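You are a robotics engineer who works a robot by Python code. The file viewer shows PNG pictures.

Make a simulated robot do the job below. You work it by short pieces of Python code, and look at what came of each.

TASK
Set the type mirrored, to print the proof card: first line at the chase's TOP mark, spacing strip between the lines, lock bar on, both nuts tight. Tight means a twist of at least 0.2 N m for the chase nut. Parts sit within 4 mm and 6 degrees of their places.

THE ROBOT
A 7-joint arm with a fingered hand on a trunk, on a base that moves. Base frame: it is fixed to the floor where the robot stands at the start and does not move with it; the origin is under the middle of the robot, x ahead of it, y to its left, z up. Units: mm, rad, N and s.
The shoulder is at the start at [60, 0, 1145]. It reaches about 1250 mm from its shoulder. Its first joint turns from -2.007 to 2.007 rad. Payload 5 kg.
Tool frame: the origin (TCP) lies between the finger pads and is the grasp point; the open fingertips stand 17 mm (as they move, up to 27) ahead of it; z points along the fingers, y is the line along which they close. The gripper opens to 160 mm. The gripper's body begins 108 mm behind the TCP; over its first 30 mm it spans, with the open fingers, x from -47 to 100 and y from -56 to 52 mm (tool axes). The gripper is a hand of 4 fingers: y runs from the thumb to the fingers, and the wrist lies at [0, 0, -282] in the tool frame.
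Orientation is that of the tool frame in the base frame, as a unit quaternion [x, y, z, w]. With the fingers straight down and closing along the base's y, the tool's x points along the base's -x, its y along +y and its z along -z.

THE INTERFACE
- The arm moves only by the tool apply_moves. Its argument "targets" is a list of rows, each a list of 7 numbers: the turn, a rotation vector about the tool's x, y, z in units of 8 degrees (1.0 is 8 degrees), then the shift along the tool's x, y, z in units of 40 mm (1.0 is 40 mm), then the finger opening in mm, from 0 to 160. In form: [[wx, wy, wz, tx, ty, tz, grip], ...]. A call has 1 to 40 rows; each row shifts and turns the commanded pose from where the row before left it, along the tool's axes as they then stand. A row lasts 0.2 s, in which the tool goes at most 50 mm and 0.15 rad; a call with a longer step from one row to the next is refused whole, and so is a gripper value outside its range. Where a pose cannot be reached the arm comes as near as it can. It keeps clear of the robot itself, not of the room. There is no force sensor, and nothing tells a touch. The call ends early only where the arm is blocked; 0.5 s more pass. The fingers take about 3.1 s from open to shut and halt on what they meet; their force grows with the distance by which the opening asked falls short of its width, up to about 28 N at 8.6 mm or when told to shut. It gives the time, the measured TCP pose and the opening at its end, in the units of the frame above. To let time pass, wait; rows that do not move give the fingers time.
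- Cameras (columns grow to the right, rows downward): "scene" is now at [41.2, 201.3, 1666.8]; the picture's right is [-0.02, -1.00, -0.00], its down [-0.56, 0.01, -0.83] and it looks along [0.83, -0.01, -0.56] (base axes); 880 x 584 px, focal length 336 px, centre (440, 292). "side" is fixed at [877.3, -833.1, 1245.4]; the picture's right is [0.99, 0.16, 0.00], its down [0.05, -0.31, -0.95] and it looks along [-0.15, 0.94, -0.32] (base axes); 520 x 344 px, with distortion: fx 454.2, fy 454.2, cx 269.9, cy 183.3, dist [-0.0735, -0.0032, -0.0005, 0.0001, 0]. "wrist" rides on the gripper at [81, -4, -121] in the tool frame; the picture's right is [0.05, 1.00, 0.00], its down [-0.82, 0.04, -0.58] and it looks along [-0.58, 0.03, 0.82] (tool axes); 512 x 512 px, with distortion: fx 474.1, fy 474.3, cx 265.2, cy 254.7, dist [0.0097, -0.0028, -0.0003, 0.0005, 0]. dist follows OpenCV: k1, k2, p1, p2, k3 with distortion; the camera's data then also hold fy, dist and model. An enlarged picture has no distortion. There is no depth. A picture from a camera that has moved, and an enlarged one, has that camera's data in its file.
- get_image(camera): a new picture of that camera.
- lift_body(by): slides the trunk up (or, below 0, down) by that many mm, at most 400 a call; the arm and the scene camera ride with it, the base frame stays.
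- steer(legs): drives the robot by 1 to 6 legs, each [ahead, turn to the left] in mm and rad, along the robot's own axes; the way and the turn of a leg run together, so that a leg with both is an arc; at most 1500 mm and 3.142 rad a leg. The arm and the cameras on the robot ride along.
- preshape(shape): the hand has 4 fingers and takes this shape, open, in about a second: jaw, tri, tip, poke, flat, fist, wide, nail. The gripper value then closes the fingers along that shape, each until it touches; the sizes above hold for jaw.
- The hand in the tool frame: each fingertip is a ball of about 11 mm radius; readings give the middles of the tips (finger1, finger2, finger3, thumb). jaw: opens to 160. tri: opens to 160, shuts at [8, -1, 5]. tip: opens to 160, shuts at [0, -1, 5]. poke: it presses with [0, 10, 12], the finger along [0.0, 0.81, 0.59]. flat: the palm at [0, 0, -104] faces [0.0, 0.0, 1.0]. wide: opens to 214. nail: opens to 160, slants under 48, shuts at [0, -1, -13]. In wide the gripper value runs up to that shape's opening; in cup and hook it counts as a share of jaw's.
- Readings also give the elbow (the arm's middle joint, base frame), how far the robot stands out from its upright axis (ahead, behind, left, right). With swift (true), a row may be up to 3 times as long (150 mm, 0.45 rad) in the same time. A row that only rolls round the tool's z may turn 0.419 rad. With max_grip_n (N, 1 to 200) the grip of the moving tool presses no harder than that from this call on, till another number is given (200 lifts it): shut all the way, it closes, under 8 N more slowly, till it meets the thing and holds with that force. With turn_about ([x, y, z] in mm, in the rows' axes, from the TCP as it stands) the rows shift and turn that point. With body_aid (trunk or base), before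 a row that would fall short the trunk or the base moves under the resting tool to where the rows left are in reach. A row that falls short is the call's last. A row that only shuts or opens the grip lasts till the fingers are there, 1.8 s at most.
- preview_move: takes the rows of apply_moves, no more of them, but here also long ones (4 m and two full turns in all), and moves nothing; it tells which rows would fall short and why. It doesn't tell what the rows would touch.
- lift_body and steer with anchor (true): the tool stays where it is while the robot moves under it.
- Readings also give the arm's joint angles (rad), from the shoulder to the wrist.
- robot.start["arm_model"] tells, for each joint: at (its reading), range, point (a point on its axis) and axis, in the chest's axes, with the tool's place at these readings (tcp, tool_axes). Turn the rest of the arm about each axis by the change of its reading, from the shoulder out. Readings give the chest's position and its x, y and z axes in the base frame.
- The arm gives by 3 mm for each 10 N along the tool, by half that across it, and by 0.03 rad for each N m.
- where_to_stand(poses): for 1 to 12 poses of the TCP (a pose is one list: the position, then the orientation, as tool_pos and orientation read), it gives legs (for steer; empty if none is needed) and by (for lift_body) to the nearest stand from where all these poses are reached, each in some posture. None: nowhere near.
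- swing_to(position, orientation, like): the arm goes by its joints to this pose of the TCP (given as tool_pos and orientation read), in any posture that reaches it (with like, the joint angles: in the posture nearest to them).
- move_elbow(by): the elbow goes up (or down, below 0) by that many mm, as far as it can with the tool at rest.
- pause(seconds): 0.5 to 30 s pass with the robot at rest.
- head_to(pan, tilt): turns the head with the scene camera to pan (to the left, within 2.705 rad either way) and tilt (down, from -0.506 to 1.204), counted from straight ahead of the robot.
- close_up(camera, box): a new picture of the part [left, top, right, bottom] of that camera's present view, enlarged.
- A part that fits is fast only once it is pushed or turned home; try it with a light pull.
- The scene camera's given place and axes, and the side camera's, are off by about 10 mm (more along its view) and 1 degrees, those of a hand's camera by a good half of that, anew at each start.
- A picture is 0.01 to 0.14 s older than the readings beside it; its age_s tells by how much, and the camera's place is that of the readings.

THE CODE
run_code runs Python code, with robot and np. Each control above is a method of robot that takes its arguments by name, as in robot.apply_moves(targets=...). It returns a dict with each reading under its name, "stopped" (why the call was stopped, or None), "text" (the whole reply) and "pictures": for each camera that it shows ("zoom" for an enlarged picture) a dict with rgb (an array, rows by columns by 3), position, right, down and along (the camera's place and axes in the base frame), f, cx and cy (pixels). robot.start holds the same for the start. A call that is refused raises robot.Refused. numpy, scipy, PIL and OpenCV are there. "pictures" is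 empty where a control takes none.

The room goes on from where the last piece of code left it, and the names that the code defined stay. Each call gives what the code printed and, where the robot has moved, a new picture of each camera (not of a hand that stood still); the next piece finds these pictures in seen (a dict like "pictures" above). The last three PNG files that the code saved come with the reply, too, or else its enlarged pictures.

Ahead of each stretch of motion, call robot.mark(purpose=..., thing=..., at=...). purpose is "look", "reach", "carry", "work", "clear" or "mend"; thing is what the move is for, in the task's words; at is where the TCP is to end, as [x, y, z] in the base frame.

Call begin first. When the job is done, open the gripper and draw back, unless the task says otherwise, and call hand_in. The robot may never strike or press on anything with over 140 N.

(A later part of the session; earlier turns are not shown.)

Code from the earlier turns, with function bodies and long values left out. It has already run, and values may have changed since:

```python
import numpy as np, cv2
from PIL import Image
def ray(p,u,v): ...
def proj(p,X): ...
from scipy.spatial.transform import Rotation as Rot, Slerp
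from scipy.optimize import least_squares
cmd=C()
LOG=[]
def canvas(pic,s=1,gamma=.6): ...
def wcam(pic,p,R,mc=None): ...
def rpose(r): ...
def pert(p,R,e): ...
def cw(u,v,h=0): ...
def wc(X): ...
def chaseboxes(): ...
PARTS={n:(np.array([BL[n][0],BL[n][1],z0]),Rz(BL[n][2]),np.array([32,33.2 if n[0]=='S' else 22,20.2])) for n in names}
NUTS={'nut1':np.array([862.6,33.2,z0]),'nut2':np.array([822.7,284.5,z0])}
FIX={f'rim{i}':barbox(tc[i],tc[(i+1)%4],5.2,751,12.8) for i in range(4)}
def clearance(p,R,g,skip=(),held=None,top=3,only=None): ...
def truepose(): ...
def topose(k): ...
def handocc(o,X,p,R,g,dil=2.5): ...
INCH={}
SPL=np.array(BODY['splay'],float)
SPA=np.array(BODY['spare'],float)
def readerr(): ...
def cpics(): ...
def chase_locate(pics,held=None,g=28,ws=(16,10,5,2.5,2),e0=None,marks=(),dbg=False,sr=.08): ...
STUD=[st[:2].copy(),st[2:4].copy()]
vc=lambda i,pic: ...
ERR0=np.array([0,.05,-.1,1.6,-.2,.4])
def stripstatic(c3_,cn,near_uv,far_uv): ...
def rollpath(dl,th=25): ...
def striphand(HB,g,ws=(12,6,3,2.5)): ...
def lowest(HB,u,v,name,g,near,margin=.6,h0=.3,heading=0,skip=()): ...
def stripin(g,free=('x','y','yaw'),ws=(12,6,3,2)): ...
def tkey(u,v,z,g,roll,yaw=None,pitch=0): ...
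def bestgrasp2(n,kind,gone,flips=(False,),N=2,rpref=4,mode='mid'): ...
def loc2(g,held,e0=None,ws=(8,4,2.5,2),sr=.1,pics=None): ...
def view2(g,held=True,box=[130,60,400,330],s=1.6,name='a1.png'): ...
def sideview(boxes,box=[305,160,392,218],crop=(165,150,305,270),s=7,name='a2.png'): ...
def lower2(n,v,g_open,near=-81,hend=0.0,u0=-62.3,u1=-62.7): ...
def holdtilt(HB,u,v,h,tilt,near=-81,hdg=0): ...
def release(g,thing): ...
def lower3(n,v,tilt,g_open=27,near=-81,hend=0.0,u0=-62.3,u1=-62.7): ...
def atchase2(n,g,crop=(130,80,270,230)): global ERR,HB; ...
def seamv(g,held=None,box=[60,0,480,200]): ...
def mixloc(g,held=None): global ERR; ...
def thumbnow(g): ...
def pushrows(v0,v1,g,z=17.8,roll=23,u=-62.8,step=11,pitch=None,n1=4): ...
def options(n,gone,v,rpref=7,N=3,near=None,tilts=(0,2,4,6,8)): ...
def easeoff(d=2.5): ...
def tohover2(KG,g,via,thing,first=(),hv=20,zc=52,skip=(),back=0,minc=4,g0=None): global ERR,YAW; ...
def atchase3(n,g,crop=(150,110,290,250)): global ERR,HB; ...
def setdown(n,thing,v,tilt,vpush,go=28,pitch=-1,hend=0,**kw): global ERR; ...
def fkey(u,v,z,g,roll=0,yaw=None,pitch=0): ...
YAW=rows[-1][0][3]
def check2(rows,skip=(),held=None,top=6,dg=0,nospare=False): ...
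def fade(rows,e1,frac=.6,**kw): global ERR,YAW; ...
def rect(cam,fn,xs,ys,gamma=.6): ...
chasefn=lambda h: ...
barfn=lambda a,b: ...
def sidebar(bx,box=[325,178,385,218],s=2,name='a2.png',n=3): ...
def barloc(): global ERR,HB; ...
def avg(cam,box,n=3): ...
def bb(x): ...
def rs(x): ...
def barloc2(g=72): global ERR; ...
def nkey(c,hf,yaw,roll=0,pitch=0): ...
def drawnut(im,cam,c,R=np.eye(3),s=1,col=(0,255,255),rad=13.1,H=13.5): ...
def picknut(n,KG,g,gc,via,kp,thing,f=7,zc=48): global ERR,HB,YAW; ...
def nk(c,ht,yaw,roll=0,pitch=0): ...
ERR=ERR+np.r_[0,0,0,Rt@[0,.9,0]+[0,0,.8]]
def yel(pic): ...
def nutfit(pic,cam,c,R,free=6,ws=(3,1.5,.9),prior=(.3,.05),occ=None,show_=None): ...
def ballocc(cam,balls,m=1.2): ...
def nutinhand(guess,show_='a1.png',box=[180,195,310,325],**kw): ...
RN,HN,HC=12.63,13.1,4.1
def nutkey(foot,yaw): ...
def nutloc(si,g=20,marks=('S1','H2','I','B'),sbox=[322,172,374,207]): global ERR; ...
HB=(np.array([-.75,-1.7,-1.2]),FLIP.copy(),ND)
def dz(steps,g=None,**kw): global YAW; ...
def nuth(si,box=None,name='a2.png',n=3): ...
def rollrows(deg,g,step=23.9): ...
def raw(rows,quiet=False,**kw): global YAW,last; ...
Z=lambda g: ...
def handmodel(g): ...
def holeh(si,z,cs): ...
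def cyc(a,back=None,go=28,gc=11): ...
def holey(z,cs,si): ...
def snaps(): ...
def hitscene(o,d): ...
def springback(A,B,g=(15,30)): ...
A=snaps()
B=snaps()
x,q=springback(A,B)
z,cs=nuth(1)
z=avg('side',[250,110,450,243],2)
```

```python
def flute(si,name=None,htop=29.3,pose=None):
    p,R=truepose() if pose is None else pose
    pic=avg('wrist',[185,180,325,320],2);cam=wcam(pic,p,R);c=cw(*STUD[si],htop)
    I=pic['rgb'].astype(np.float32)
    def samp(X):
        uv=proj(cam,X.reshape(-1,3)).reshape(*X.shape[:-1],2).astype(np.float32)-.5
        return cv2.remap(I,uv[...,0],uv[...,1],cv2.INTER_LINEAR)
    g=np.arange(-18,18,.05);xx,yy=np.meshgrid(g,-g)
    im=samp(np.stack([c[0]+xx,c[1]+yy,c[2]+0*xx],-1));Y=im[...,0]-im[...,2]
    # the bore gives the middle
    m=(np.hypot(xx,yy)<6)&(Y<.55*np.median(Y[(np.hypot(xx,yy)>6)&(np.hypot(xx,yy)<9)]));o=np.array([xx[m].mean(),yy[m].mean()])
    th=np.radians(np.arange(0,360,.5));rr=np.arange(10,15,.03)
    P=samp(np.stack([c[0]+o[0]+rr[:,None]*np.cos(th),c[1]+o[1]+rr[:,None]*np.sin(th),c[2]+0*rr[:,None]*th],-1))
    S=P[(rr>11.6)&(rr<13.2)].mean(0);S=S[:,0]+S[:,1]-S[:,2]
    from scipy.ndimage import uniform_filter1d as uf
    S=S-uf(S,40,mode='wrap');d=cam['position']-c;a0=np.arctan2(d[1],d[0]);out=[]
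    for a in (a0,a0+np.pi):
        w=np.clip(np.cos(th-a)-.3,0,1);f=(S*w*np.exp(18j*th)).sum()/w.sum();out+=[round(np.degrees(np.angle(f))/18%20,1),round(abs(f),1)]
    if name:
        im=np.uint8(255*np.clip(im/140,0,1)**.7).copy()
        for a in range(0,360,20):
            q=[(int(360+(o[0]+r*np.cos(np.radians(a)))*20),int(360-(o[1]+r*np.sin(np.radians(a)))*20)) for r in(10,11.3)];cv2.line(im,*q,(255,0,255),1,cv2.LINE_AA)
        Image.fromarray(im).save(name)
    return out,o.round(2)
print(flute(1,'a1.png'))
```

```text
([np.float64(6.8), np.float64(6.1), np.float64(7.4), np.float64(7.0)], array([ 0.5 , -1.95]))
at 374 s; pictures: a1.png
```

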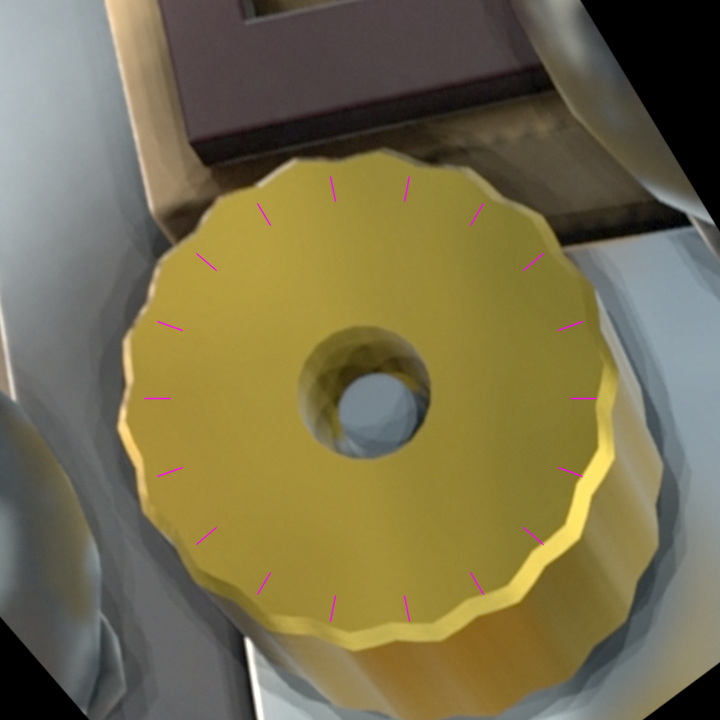

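```python
robot.mark(purpose='work',thing='chase nut',at=[float(x) for x in truepose()[0].round()])
r=raw([Z(28)][:0]+rollrows(-70,28)+[Z(6)]+rollrows(55,6),max_grip_n=19)
W1=robot.get_image(camera='wrist')['pictures']['wrist']
print(r['fingertips'],[readerr()])
e,q=chase_locate(cpics(),None,24,e0=ERR,marks=('S1','H2','I','B'),sr=.5);print('vision err',e,q)
print(flute(1,'a1.png',pose=pert(cmd.p,cmd.R,e)))
z,cs=nuth(1);print(holey(z,cs,1))
```

```text
t 377.5 yaw -132.0 err [ 0.1   0.05 -0.24  2.52  2.27  2.58] grip 15.6 [-0.2, 19.0, -12.3] [0.4, -20.4, -13.0] q [-0.763, 0.944, -0.71, 1.946, 1.028, 0.667, 1.798] None
[[29.9, 96.3, 4.2], [-0.2, 19.0, -12.3], [-29.8, 95.1, 5.5], [0.4, -20.4, -13.0]] [array([ 0.1 ,  0.05, -0.24,  2.52,  2.27,  2.58])]
vision err [-0.16  0.7   0.03  2.65  1.04  2.54] (56, 0.37)
([np.float64(8.6), np.float64(3.9), np.float64(8.2), np.float64(4.1)], array([ 0.58, -0.76]))
(np.float64(538.7), np.float64(359.5), np.float64(16.2))
at 378 s; pictures: scene, wrist, side, a1.png, a2.png
```

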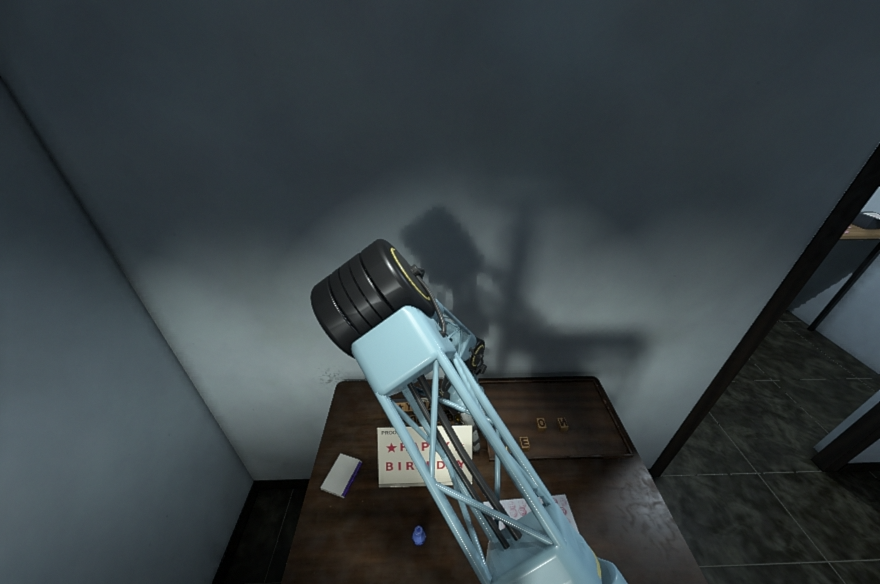

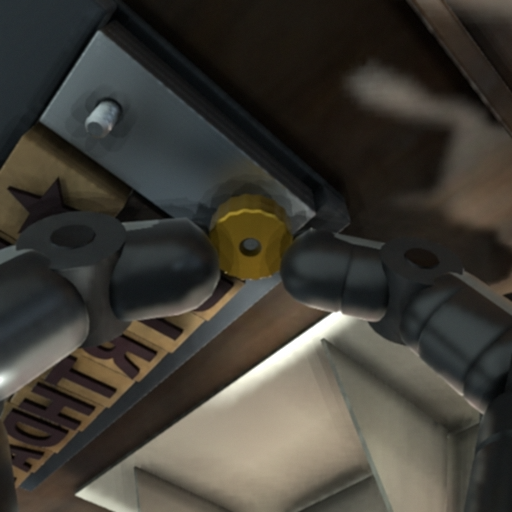

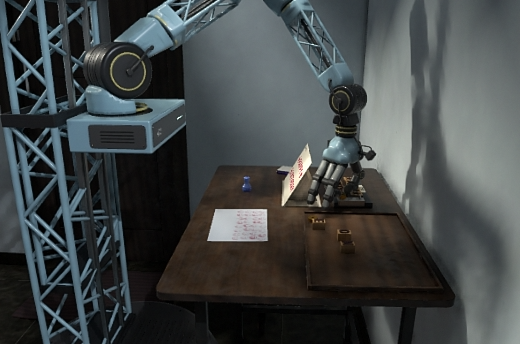

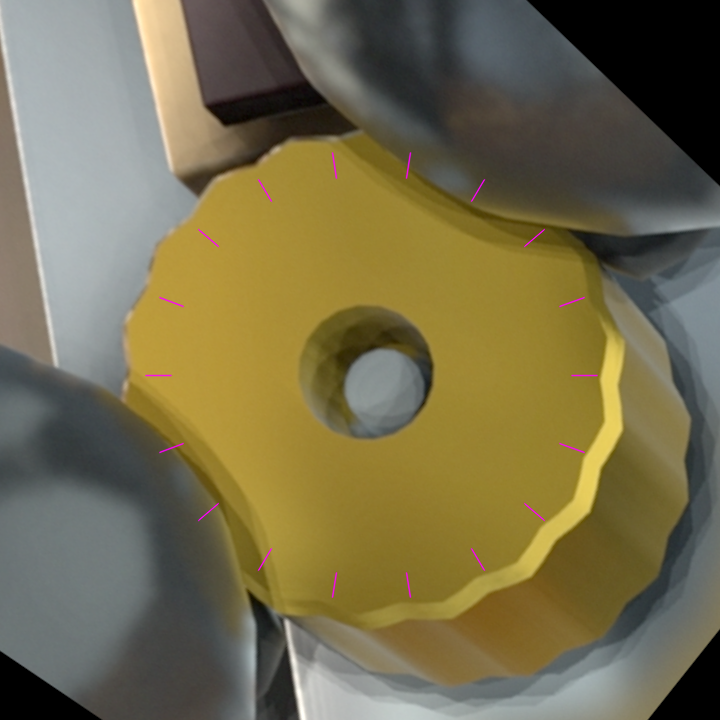

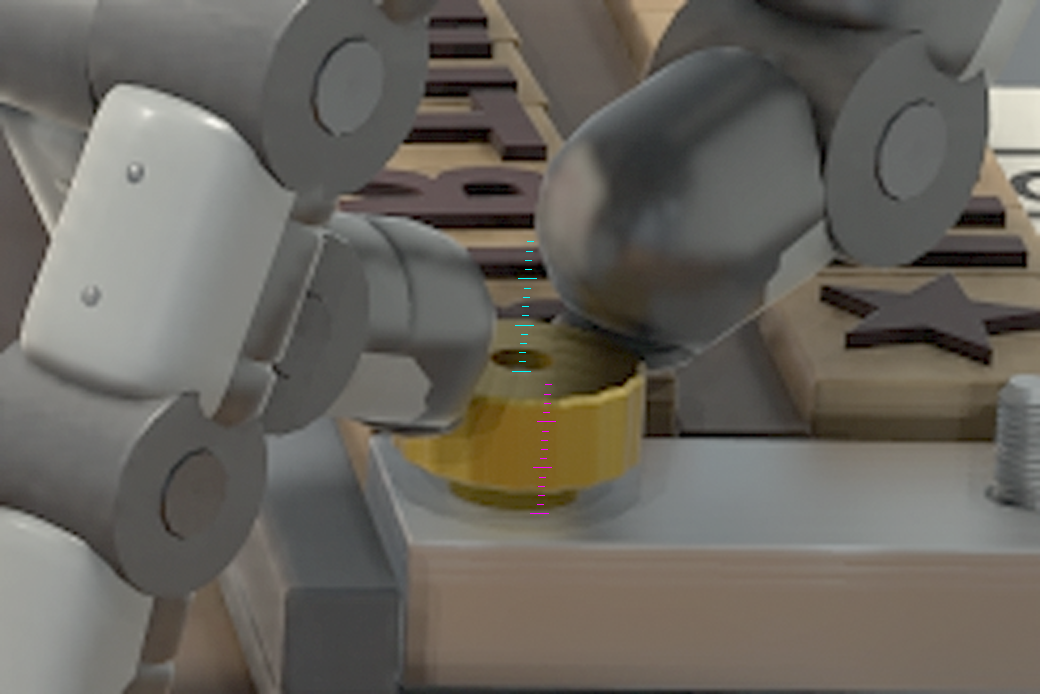

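```python
A=snaps()
NUTS['nut1']=cw(*STUD[1],15.8)
for si in (1,0):
  print('stud',si+1)
  for yaw in range(30,-200,-10):
    o=[]
    for ht in (18,20,22):
        p,R=topose(nk(cw(*STUD[si],0),ht,yaw));p=p+R@[0,1.7,0]
        sk=['tray',f'stud{si+1}','nut2']+(['nut1'] if si==1 else [])
        c=min(clearance(p,R,16,sk,top=1)+clearance(p,R,28,sk,top=1))
        o.append(c)
    print(yaw,o)
```

```text
stud 2
30 [(-8.9, 'spare', 'cTOP'), (-6.9, 'spare', 'cTOP'), (-4.9, 'spare', 'cTOP')]
20 [(-8.3, 'spare', 'cTOP'), (-6.6, 'spare', 'cTOP'), (-4.7, 'spare', 'cTOP')]
10 [(-2.2, 'spare', 'cTOP'), (-1.5, 'spare', 'cTOP'), (-0.5, 'spare', 'cTOP')]
0 [(-0.3, 'finger', 'stud1'), (1.5, 'finger', 'stud1'), (2.9, 'spare', 'cTOP')]
-10 [(2.6, 'spare', 'cTOP'), (3.0, 'spare', 'cTOP'), (3.7, 'spare', 'cTOP')]
-20 [(-4.2, 'spare', 'rim2'), (-2.3, 'spare', 'rim2'), (-0.3, 'spare', 'rim2')]
-30 [(-3.3, 'spare', 'rim2'), (-1.6, 'spare', 'rim2'), (0.3, 'spare', 'rim2')]
-40 [(-1.9, 'thumb', 'B'), (-0.1, 'thumb', 'B'), (1.2, 'thumb', 'B')]
-50 [(-2.7, 'thumb', 'B'), (-0.9, 'thumb', 'B'), (1.1, 'thumb', 'B')]
-60 [(-4.5, 'spare', 'rim2'), (-2.5, 'spare', 'rim2'), (-0.5, 'spare', 'rim2')]
-70 [(-2.8, 'thumb', 'B'), (-0.9, 'thumb', 'B'), (1.1, 'thumb', 'B')]
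-80 [(-2.8, 'thumb', 'B'), (-0.8, 'thumb', 'B'), (1.1, 'thumb', 'B')]
-90 [(-2.8, 'thumb', 'B'), (-0.9, 'thumb', 'B'), (1.1, 'thumb', 'B')]
-100 [(-2.8, 'thumb', 'B'), (-0.9, 'spare', 'rim2'), (0.9, 'spare', 'rim2')]
-110 [(-4.5, 'spare', 'rim2'), (-2.5, 'spare', 'rim2'), (-0.5, 'spare', 'rim2')]
-120 [(-2.8, 'thumb', 'B'), (-0.8, 'thumb', 'B'), (1.2, 'thumb', 'B')]
-130 [(-2.0, 'thumb', 'B'), (-0.1, 'thumb', 'B'), (1.8, 'thumb', 'B')]
-140 [(-4.5, 'spare', 'rim2'), (-2.5, 'spare', 'rim2'), (-0.5, 'spare', 'rim2')]
-150 [(-1.1, 'spare', 'rim2'), (0.3, 'spare', 'rim2'), (0.8, 'splay', 'card')]
-160 [(-1.8, 'thumb', 'stud1'), (-0.1, 'thumb', 'stud1'), (-0.3, 'splay', 'card')]
-170 [(-8.0, 'spare', 'rib-160_2'), (-8.0, 'spare', 'rib-160_2'), (-8.0, 'spare', 'rib-160_2')]
-180 [(-4.8, 'spare', 'rib-160_2'), (-4.8, 'spare', 'rib-160_2'), (-4.7, 'spare', 'rib-160_2')]
-190 [(1.8, 'splay', 'card'), (0.7, 'splay', 'card'), (-0.3, 'splay', 'card')]
stud 1
30 [(-3.2, 'thumb', 'nut1'), (-2.2, 'splay', 'WALL'), (-2.2, 'splay', 'WALL')]
20 [(-5.7, 'thumb', 'nut1'), (-3.9, 'splay', 'WALL'), (-3.9, 'splay', 'WALL')]
10 [(-6.3, 'thumb', 'nut1'), (-4.3, 'thumb', 'nut1'), (-2.5, 'thumb', 'nut1')]
0 [(-5.7, 'thumb', 'nut1'), (-3.9, 'thumb', 'nut1'), (-3.2, 'splay', 'WALL')]
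-10 [(-3.6, 'splay', 'WALL'), (-3.6, 'splay', 'WALL'), (-3.6, 'splay', 'WALL')]
-20 [(-3.0, 'spare', 'rim2'), (-1.3, 'spare', 'rim2'), (-0.2, 'splay', 'WALL')]
-30 [(-4.3, 'spare', 'rim2'), (-2.4, 'spare', 'rim2'), (-0.4, 'spare', 'rim2')]
-40 [(-2.7, 'thumb', 'S1'), (-0.8, 'thumb', 'S1'), (1.2, 'thumb', 'S1')]
-50 [(-2.8, 'thumb', 'S1'), (-0.8, 'thumb', 'S1'), (1.2, 'thumb', 'S1')]
-60 [(-4.5, 'spare', 'rim2'), (-2.5, 'spare', 'rim2'), (-0.5, 'spare', 'rim2')]
-70 [(-2.8, 'thumb', 'S1'), (-0.8, 'thumb', 'S1'), (1.1, 'thumb', 'S1')]
-80 [(-2.8, 'thumb', 'S1'), (-0.8, 'thumb', 'S1'), (1.2, 'thumb', 'S1')]
-90 [(-2.8, 'thumb', 'S1'), (-0.8, 'thumb', 'S1'), (1.1, 'thumb', 'S1')]
-100 [(-3.8, 'spare', 'rim2'), (-2.0, 'spare', 'rim2'), (-0.1, 'spare', 'rim2')]
-110 [(-3.9, 'spare', 'rim2'), (-2.0, 'spare', 'rim2'), (-0.1, 'spare', 'rim2')]
-120 [(-1.9, 'thumb', 'S1'), (-0.0, 'thumb', 'S1'), (1.6, 'thumb', 'S1')]
-130 [(-1.3, 'spare', 'rim2'), (0.2, 'spare', 'rim2'), (1.7, 'spare', 'rim2')]
-140 [(-4.5, 'spare', 'rim2'), (-2.5, 'spare', 'rim2'), (-0.5, 'spare', 'rim2')]
-150 [(-1.9, 'finger', 'nut1'), (-0.4, 'finger', 'nut1'), (1.1, 'finger', 'nut1')]
-160 [(-5.0, 'finger', 'nut1'), (-3.2, 'finger', 'nut1'), (-1.3, 'finger', 'nut1')]
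-170 [(-6.9, 'splay', 'rib-160_1'), (-6.9, 'splay', 'rib-160_1'), (-6.9, 'splay', 'rib-160_1')]
-180 [(-5.1, 'finger', 'nut1'), (-3.2, 'finger', 'nut1'), (-1.4, 'finger', 'nut1')]
-190 [(-6.8, 'spare', 'cNEAR'), (-5.5, 'spare', 'cNEAR'), (-3.9, 'spare', 'cNEAR')]
at 378 s; pictures: 926_zoom.png, 927_zoom.png, 928_zoom.png
```

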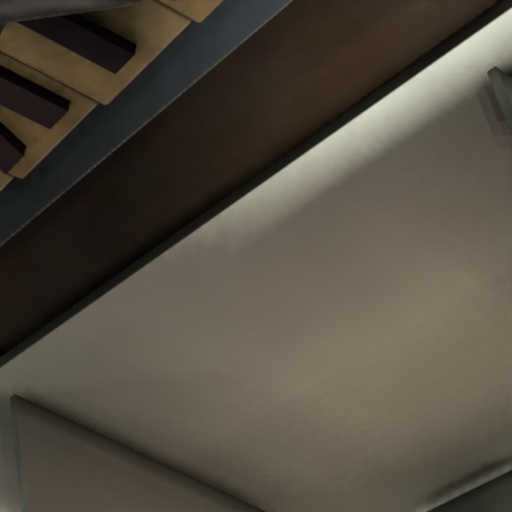

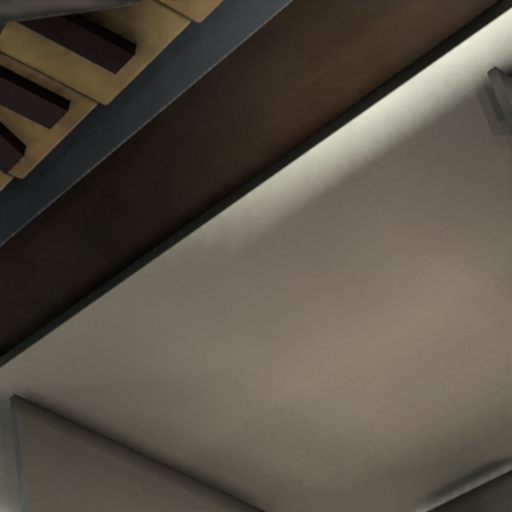

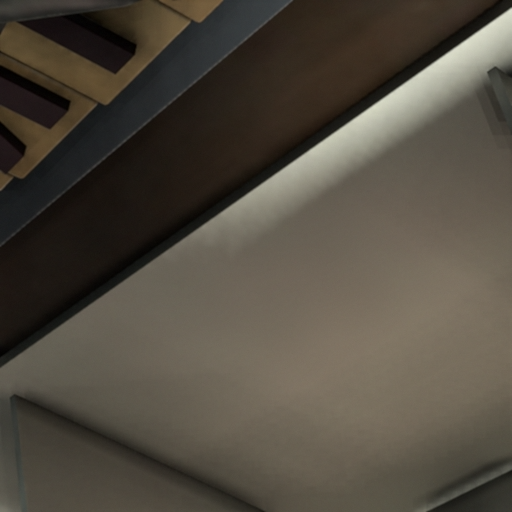

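```python
W2=robot.get_image(camera='wrist')['pictures']['wrist'];W3=robot.get_image(camera='wrist')['pictures']['wrist']
print({k:v for k,v in W1.items() if k!='rgb'})
print(springback([W1],[W2],(15,16)));print(springback([W2],[W3],(15,16)))
Image.fromarray(canvas(avg('wrist',[170,170,330,330],3),2,.55)).save('a1.png')
```

```text
{'position': array([959.7, 380.7, 902. ]), 'right': array([-0.63, -0.78,  0.  ]), 'down': array([-0.63,  0.51,  0.58]), 'along': array([-0.45,  0.36, -0.82]), 'f': 474.1, 'cx': 265.2, 'cy': 254.7, 'fy': 474.3, 'dist': array([ 0.01, -0.  , -0.  ,  0.  ,  0.  ]), 'model': 'radial', 'age_s': 0.018}
(array([ 0.  ,  0.03, -0.  , -0.01,  0.03, -0.04]), (48, 0.059))
(array([-0.05,  0.01,  0.05,  0.1 , -0.12,  0.21]), (50, 0.176))
at 378 s; pictures: a1.png
```

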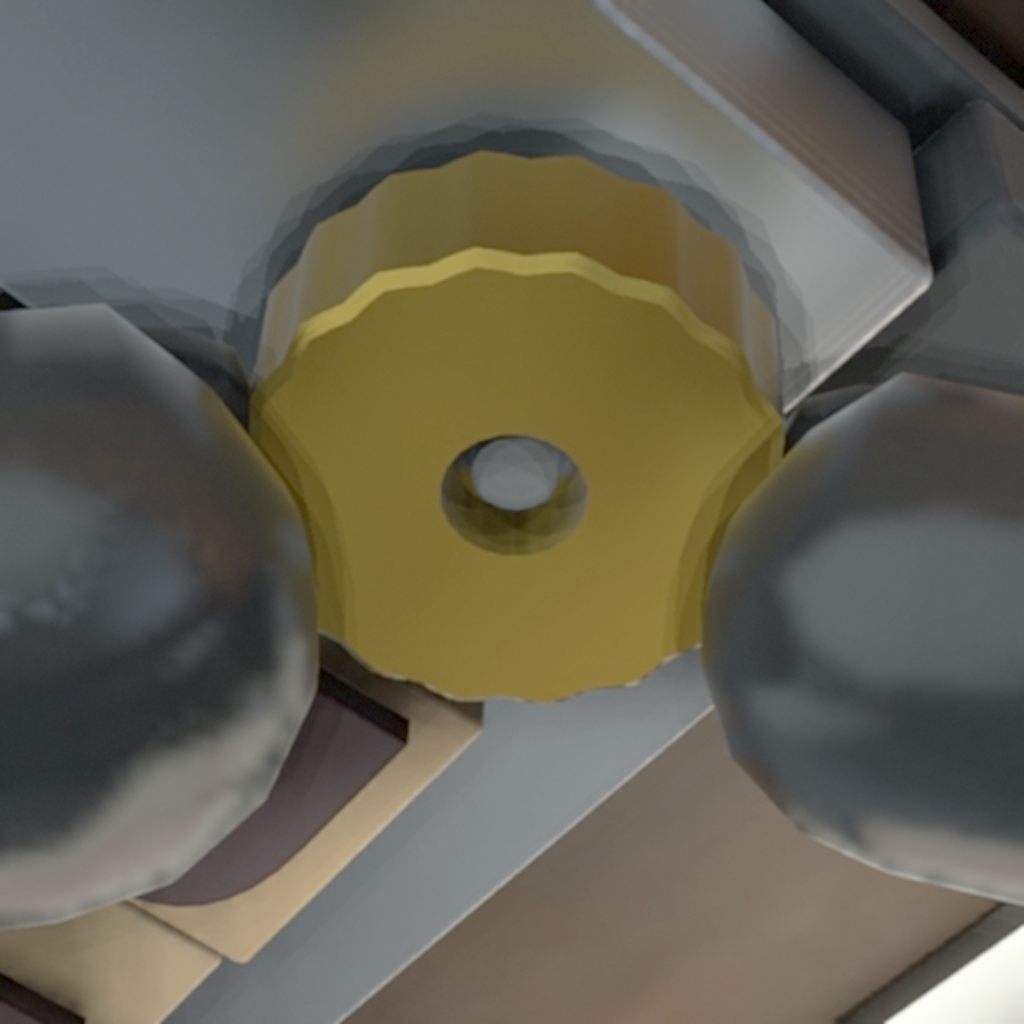

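```python
f0=flute(1)
r=raw([Z(0)]+rollrows(10,0),max_grip_n=28)
A=snaps();print(r['fingertips'])
print(f0,flute(1,'a1.png'))
z,cs=nuth(1);ZA=z
```

```text
t 378.5 yaw -142.0 err [0.25 0.1  0.41 2.62 2.37 2.68] grip 15.3 [-0.2, 19.0, -12.3] [0.4, -20.4, -13.0] q [-0.78, 0.956, -0.735, 1.946, 1.054, 0.684, 1.943] None
[[30.7, 93.2, 5.3], [-0.2, 19.0, -12.3], [-29.4, 94.8, 4.3], [0.4, -20.4, -13.0]]
([np.float64(8.6), np.float64(4.9), np.float64(8.2), np.float64(4.1)], array([ 1.07, -1.14])) ([np.float64(18.7), np.float64(5.4), np.float64(19.4), np.float64(5.3)], array([ 0.99, -1.42]))
at 378 s; pictures: scene, wrist, side, a1.png, a2.png
```

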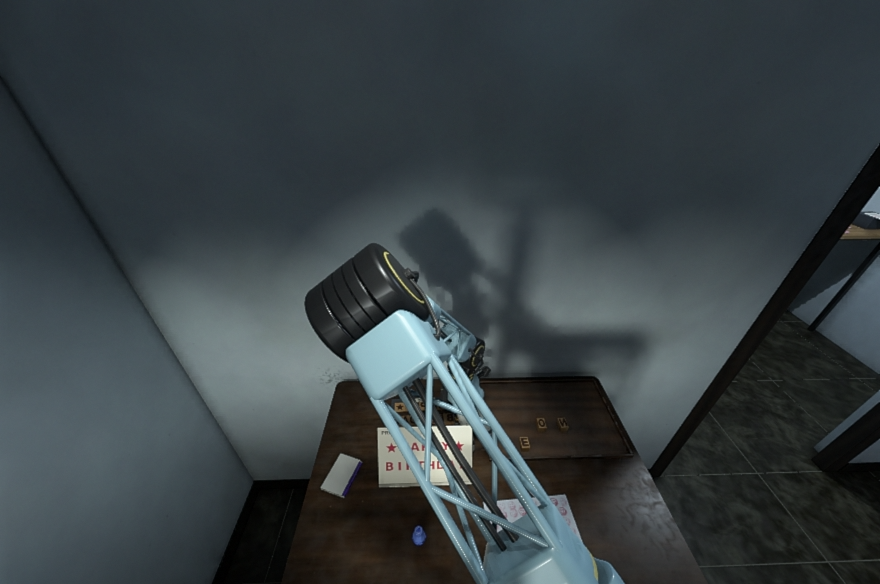

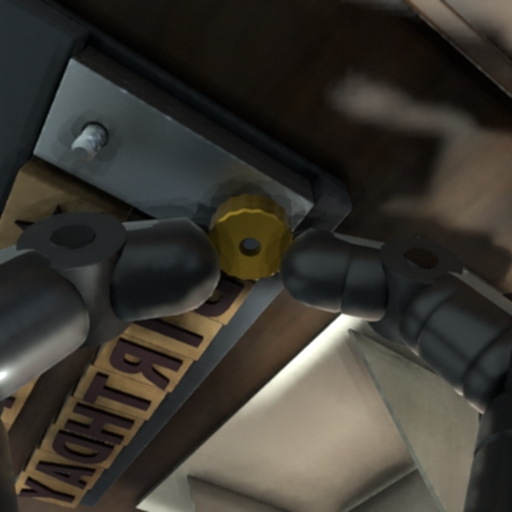

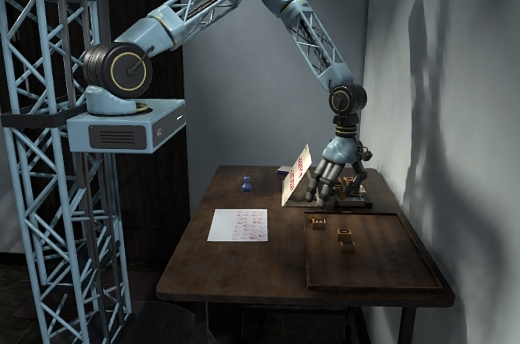

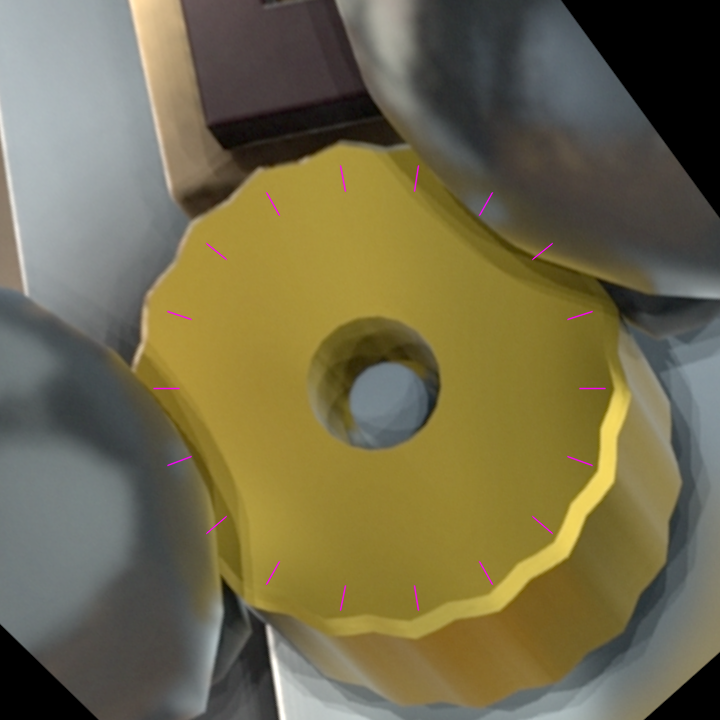

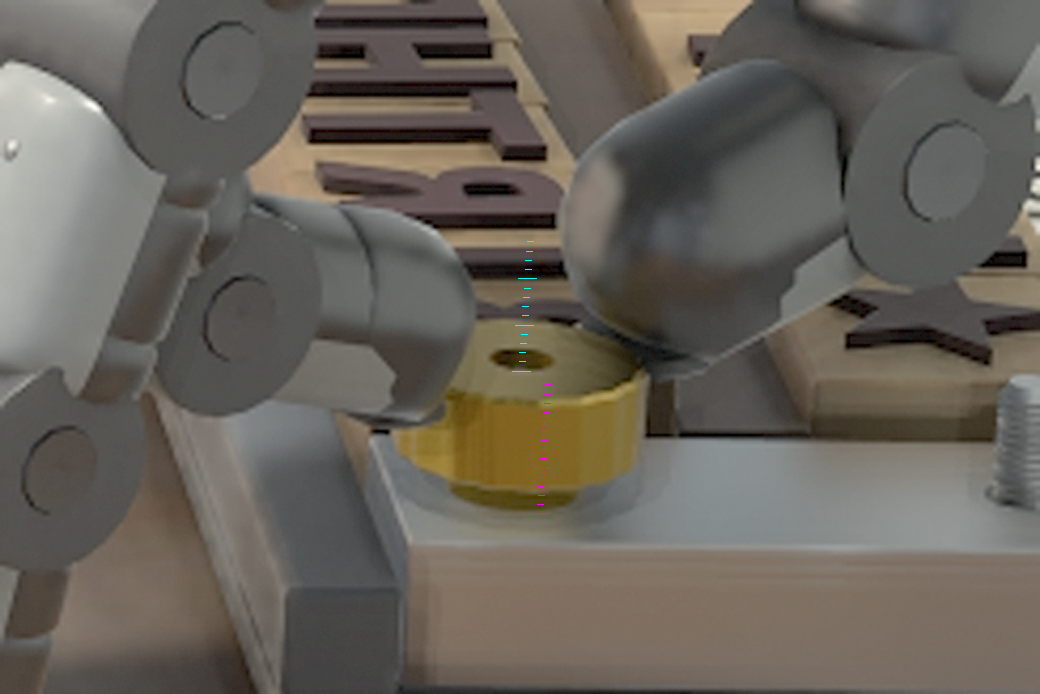

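```python
r=raw([Z(28)])
B=snaps();print(springback(A,B,(15,29)))
print(flute(1,'a1.png'))
z,cs=nuth(1,n=5);print(holey(z,cs,1));ZB=z
```

```text
t 380.1 yaw -142.0 err [ 0.2  -0.    0.    2.72  2.47  2.48] grip 27.4 [-0.1, 23.8, -11.5] [0.0, -25.6, -13.5] q [-0.782, 0.958, -0.737, 1.946, 1.056, 0.686, 1.951] None
(array([-0.03,  0.02, -0.61,  0.09,  0.04, -0.13]), (147, 0.161))
([np.float64(0.1), np.float64(4.7), np.float64(0.9), np.float64(6.6)], array([ 0.76, -1.34]))
(np.float64(521.9), np.float64(359.5), np.float64(16.2))
at 380 s; pictures: scene, wrist, side, a1.png, a2.png
```

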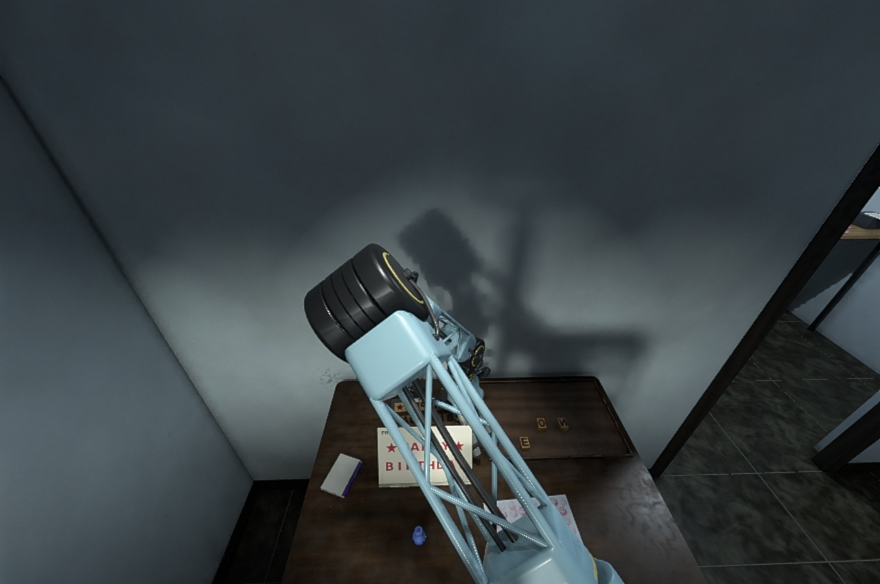

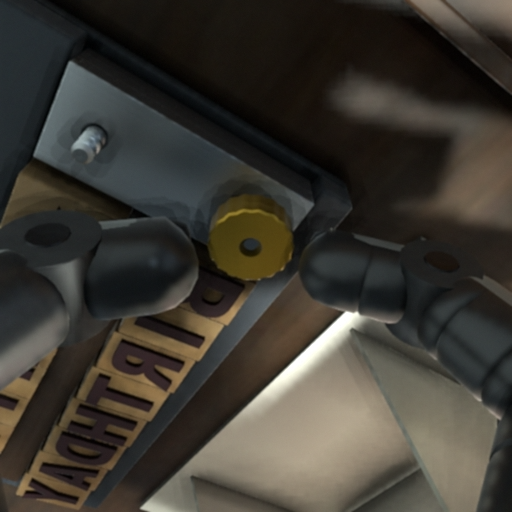

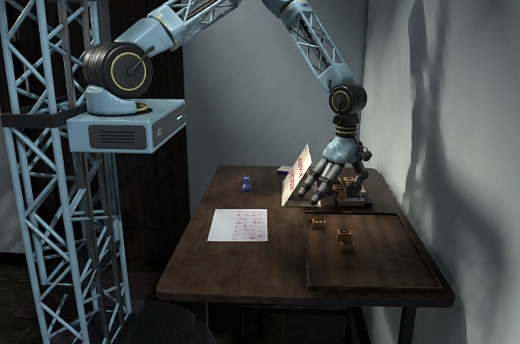

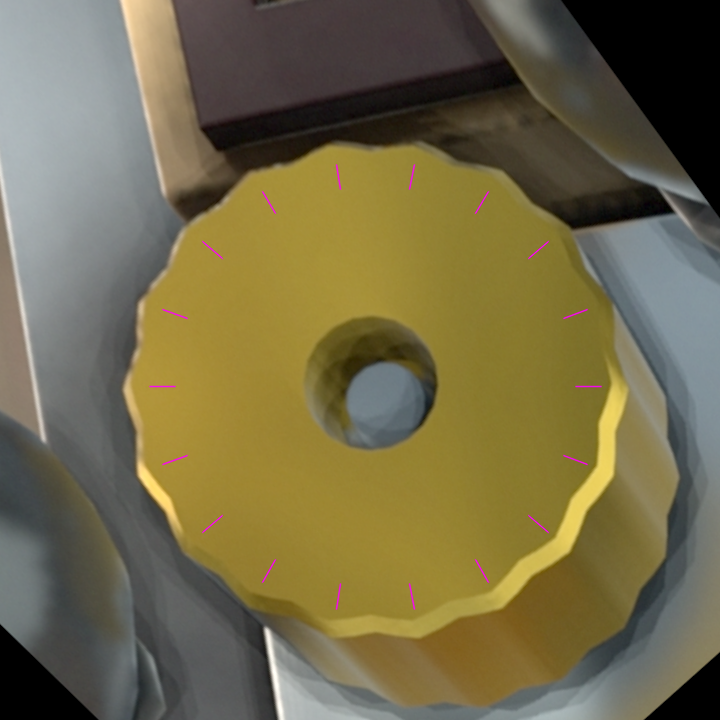

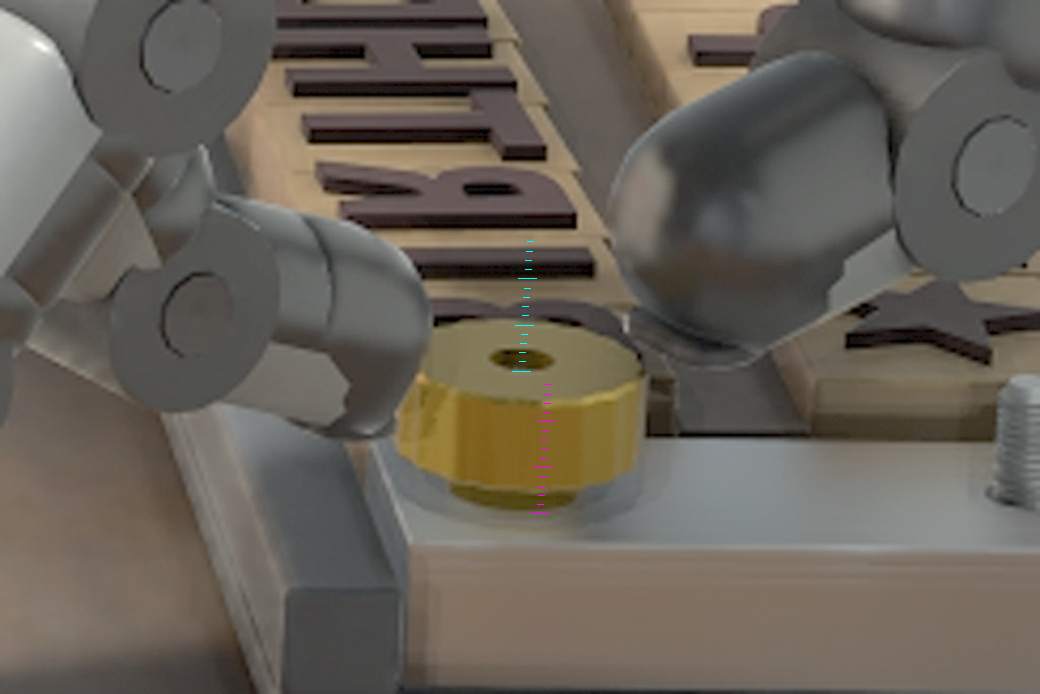

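```python
def relpose(Pa,posea,Pb,poseb,g=(15,29)):
    """error of pose b, if pose a is right: corners of picture a found in picture b"""
    ca=wcam(Pa,*posea);cb=wcam(Pb,*poseb)
    ga,gb=[cv2.cvtColor((255*(q['rgb']/255.)**.6).astype(np.uint8),cv2.COLOR_RGB2GRAY) for q in(Pa,Pb)]
    pts=cv2.goodFeaturesToTrack(cv2.GaussianBlur(ga,(0,0),1),200,.01,6,blockSize=7)[:,0]+.5
    X=hitscene(ca['position'],np.array([ray(ca,*u)[1] for u in pts]));ub=proj(cb,X)
    ok=~(handocc(ca['position'],X,*posea,g[0],6)|handocc(cb['position'],X,*poseb,g[1],6))&(ub>12).all(1)&(ub<500).all(1)&(np.linalg.norm(X[:,:2]-cw(*STUD[1],0)[:2],axis=1)>17)
    pts,X,ub=pts[ok],X[ok],ub[ok];U_=[];K=[]
    for i in range(len(X)):
        Q=X[i]+np.array([[0,0,0],[2,0,0],[0,2,0]]);M=cv2.getAffineTransform(np.float32(proj(ca,Q)-.5),np.float32(proj(cb,Q)-.5))
        wa=cv2.warpAffine(ga,M,(512,512));p0=np.float32([[ub[i]-.5]])
        q,st,er=cv2.calcOpticalFlowPyrLK(wa,gb,p0,None,winSize=(15,15),maxLevel=1)
        if st[0,0] and np.linalg.norm(q-p0)<5: U_.append(q[0,0]+.5);K.append(i)
    s=least_squares(lambda x:np.r_[(proj(wcam(Pb,*pert(*poseb,x)),X[K])-np.array(U_)).ravel(),x[:2]/.3],np.zeros(6),loss='cauchy',f_scale=.3)
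    return s.x,(len(K),round(float(np.median(np.abs(s.fun))),2))
W4=robot.get_image(camera='wrist')['pictures']['wrist']
p,R=truepose();Ra=Rot.from_rotvec([0,0,np.radians(10)]).as_matrix()@R
print('now against the end of the 19 N stroke',relpose(W2,(p,Ra),W4,(p,R)))
for k in ('rim0','rim1','rim2','rim3'): print(k,FIX[k][0],np.degrees(np.arctan2(FIX[k][1][1,0],FIX[k][1][0,0])),FIX[k][2])
print('E',PARTS['E'][0],np.degrees(np.arctan2(PARTS['E'][1][1,0],PARTS['E'][1][0,0])),PARTS['E'][2],[k for k in PARTS if k not in INCH])
c=NUTS['nut2']
for yaw in range(-180,181,10):
    p,R=topose(nk(c,0,yaw));p=p+R@[0,1.,0]
    print(yaw,clearance(p,R,35,['tray','nut2'],top=3))
```

```text
now against the end of the 19 N stroke (array([-0.07, -0.03,  0.05,  0.03, -0.02,  0.2 ]), (35, 0.19))
rim0 [969.71 -32.72 750.29] 7.157711640143793 [260.83   5.2   12.8 ]
rim1 [1075.56  178.73  750.29] 96.87922957113744 [393.23   5.2   12.8 ]
rim2 [923.36 358.03 750.29] -172.95447731389254 [259.26   5.2   12.8 ]
rim3 [817.51 146.58 750.29] -83.34967005620008 [393.75   5.2   12.8 ]
E [839.99 244.86 754.34] 6.797010061567195 [32.  22.  20.2] ['E', 'O', 'N']
-180 [(-11.7, 'spare', 'table'), (-3.8, 'finger', 'rim3'), (13.6, 'thumb', 'E')]
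-170 [(-11.7, 'spare', 'table'), (-3.7, 'finger', 'rim3'), (18.9, 'thumb', 'E')]
-160 [(-11.7, 'spare', 'table'), (-4.4, 'finger', 'rim3'), (24.0, 'thumb', 'E')]
-150 [(-11.7, 'spare', 'table'), (-5.7, 'finger', 'rim3'), (19.7, 'finger', 'E')]
-140 [(-11.7, 'spare', 'table'), (-7.3, 'finger', 'rim3'), (15.1, 'finger', 'E')]
-130 [(-11.7, 'spare', 'table'), (-7.8, 'finger', 'rim3'), (10.3, 'finger', 'E')]
-120 [(-11.7, 'spare', 'table'), (-7.8, 'finger', 'rim3'), (5.4, 'finger', 'E')]
-110 [(-11.7, 'spare', 'table'), (-9.5, 'spare', 'rim3'), (0.3, 'finger', 'E')]
-100 [(-11.7, 'spare', 'table'), (-4.8, 'finger', 'E'), (-1.6, 'finger', 'rim3')]
-90 [(-11.7, 'spare', 'table'), (-9.9, 'finger', 'E'), (0.1, 'thumb', 'rim2')]
-80 [(-15.8, 'finger', 'E'), (-11.7, 'spare', 'table'), (-9.6, 'spare', 'rim3')]
-70 [(-16.2, 'finger', 'E'), (-12.4, 'splay', 'O'), (-11.7, 'spare', 'table')]
-60 [(-18.3, 'splay', 'O'), (-16.2, 'finger', 'E'), (-11.7, 'spare', 'table')]
-50 [(-14.7, 'finger', 'E'), (-11.7, 'spare', 'table'), (-7.6, 'thumb', 'rim3')]
-40 [(-14.7, 'splay', 'O'), (-11.7, 'spare', 'table'), (-10.5, 'finger', 'E')]
-30 [(-16.0, 'splay', 'O'), (-11.7, 'spare', 'table'), (-7.8, 'thumb', 'rim3')]
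-20 [(-11.7, 'spare', 'table'), (-6.8, 'thumb', 'rim3'), (2.8, 'finger', 'E')]
-10 [(-11.7, 'spare', 'table'), (-5.6, 'thumb', 'rim3'), (9.5, 'finger', 'E')]
0 [(-11.7, 'spare', 'table'), (-4.8, 'thumb', 'rim3'), (8.5, 'cam', 'card')]
10 [(-11.7, 'spare', 'table'), (-4.7, 'thumb', 'rim3'), (10.0, 'cam', 'card')]
20 [(-11.7, 'spare', 'table'), (-6.2, 'splay', 'rim2'), (-5.3, 'thumb', 'rim3')]
30 [(-11.7, 'spare', 'table'), (-9.8, 'spare', 'rim2'), (-6.4, 'thumb', 'rim3')]
40 [(-11.7, 'spare', 'table'), (-7.6, 'thumb', 'rim3'), (2.3, 'spare', 'rim2')]
50 [(-11.7, 'spare', 'table'), (-7.9, 'thumb', 'rim3'), (-6.3, 'splay', 'rim2')]
60 [(-11.7, 'spare', 'table'), (-11.0, 'spare', 'rim2'), (-7.9, 'thumb', 'rim3')]
70 [(-11.7, 'spare', 'table'), (-6.2, 'thumb', 'rim3'), (-3.6, 'spare', 'rim2')]
80 [(-11.7, 'spare', 'table'), (-6.8, 'thumb', 'E'), (-6.1, 'splay', 'cNEAR')]
90 [(-11.8, 'thumb', 'E'), (-11.7, 'spare', 'table'), (0.5, 'splay', 'cardbase')]
100 [(-17.3, 'thumb', 'E'), (-11.7, 'spare', 'table'), (0.5, 'splay', 'cardbase')]
110 [(-17.8, 'thumb', 'E'), (-11.7, 'spare', 'table'), (-2.7, 'splay', 'card')]
120 [(-16.8, 'thumb', 'E'), (-11.7, 'spare', 'table'), (-4.4, 'finger', 'rim3')]
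130 [(-16.0, 'thumb', 'E'), (-11.7, 'spare', 'table'), (-7.4, 'finger', 'rim3')]
140 [(-13.4, 'thumb', 'E'), (-11.7, 'spare', 'table'), (-7.8, 'finger', 'rim3')]
150 [(-11.7, 'spare', 'table'), (-7.7, 'finger', 'rim3'), (-6.3, 'thumb', 'E')]
160 [(-11.7, 'spare', 'table'), (-6.3, 'finger', 'rim3'), (0.8, 'thumb', 'E')]
170 [(-11.7, 'spare', 'table'), (-4.7, 'finger', 'rim3'), (7.5, 'thumb', 'E')]
180 [(-11.7, 'spare', 'table'), (-3.8, 'finger', 'rim3'), (13.6, 'thumb', 'E')]
at 380 s; pictures: none, as the robot has not moved
```

```python
r=raw(rollrows(-67,28)+[Z(0)]+[[0,0,a/8,0,0,0,0] for a in (3,4,3)],max_grip_n=28)
A=snaps();print(r['fingertips'])
print(flute(1,'a1.png'))
z,cs=nuth(1)
```

```text
t 383.5 yaw -85.0 err [ 0.1  -0.07 -0.    5.12 -0.43  3.88] grip 12.6 [-0.2, 17.5, -11.1] [-0.9, -19.7, -12.5] q [-0.639, 0.871, -0.543, 1.946, 0.834, 0.562, 1.112] None
[[29.2, 105.2, 0.4], [-0.2, 17.5, -11.1], [-29.7, 98.9, 3.4], [-0.9, -19.7, -12.5]]
([np.float64(20.0), np.float64(6.4), np.float64(20.0), np.float64(5.2)], array([-0.11,  0.36]))
at 384 s; pictures: scene, wrist, side, a1.png, a2.png
```

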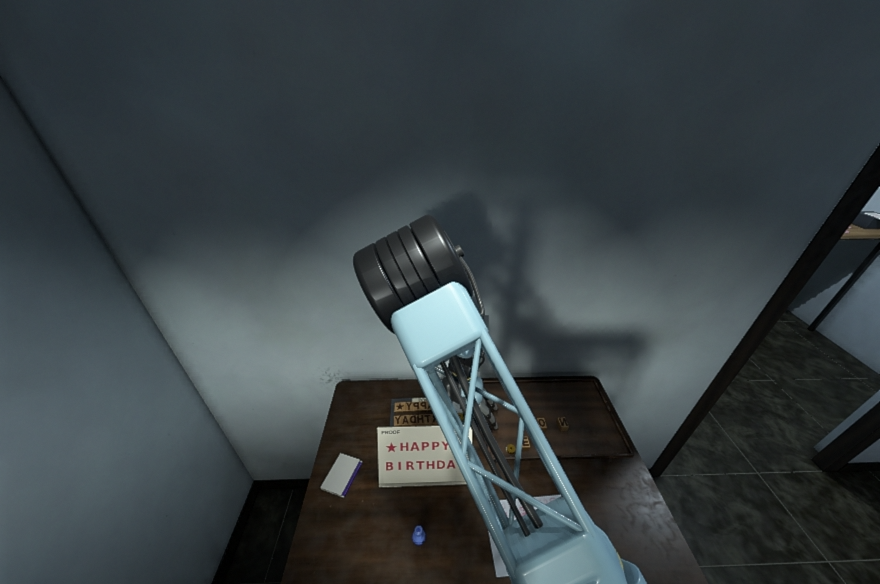

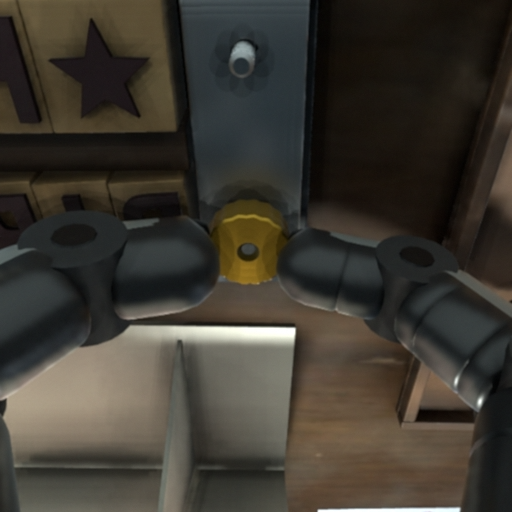

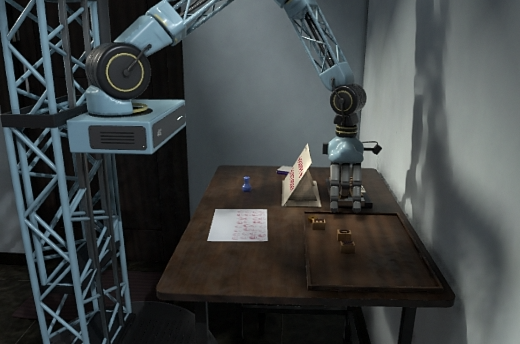

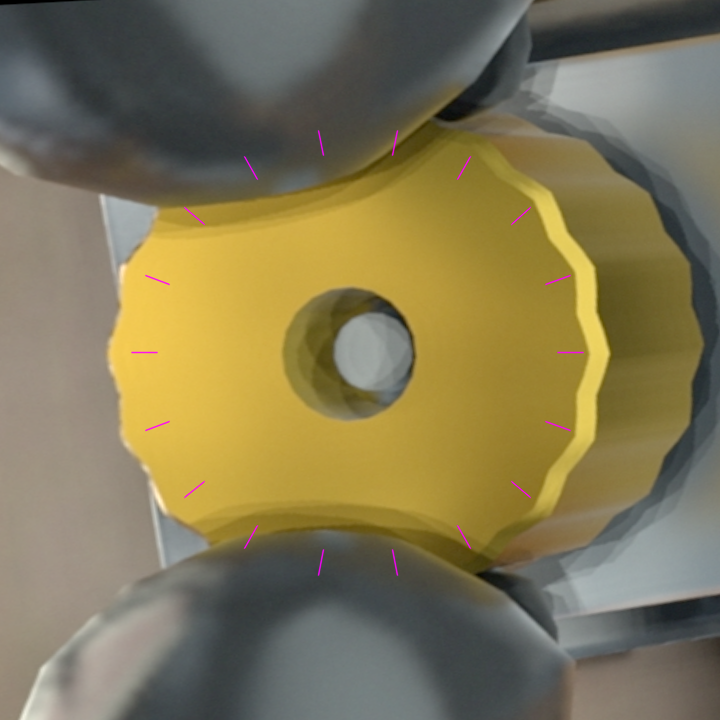

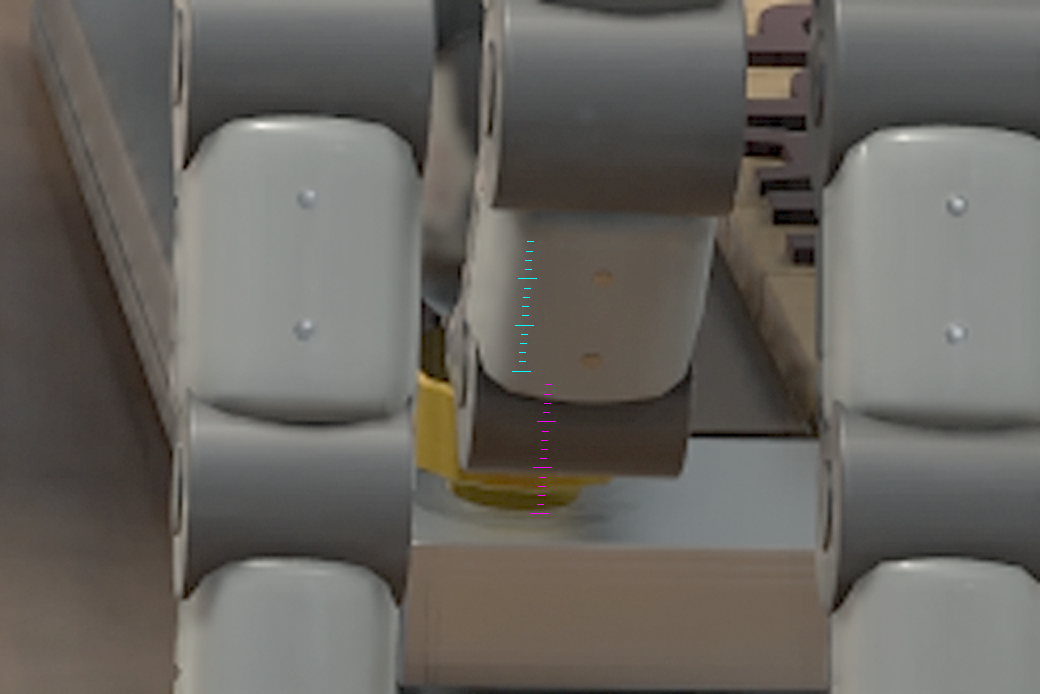

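```python
r=raw([Z(28)])
B=snaps();print(springback(A,B,(13,29)))
print(flute(1))
```

```text
t 385.2 yaw -85.0 err [ 0.1  -0.07  0.11  2.92  0.57  4.28] grip 28.5 [0.2, 24.3, -11.6] [0.6, -27.0, -14.3] q [-0.639, 0.869, -0.543, 1.948, 0.834, 0.56, 1.112] None
(array([ 0.12,  0.06,  0.11, -0.95,  0.57, -0.16]), (135, 0.302))
([np.float64(19.9), np.float64(5.5), np.float64(19.7), np.float64(6.3)], array([ 0.66, -0.23]))
at 385 s; pictures: scene, wrist, side, 1023_zoom.png, 1024_zoom.png, 1025_zoom.png
```

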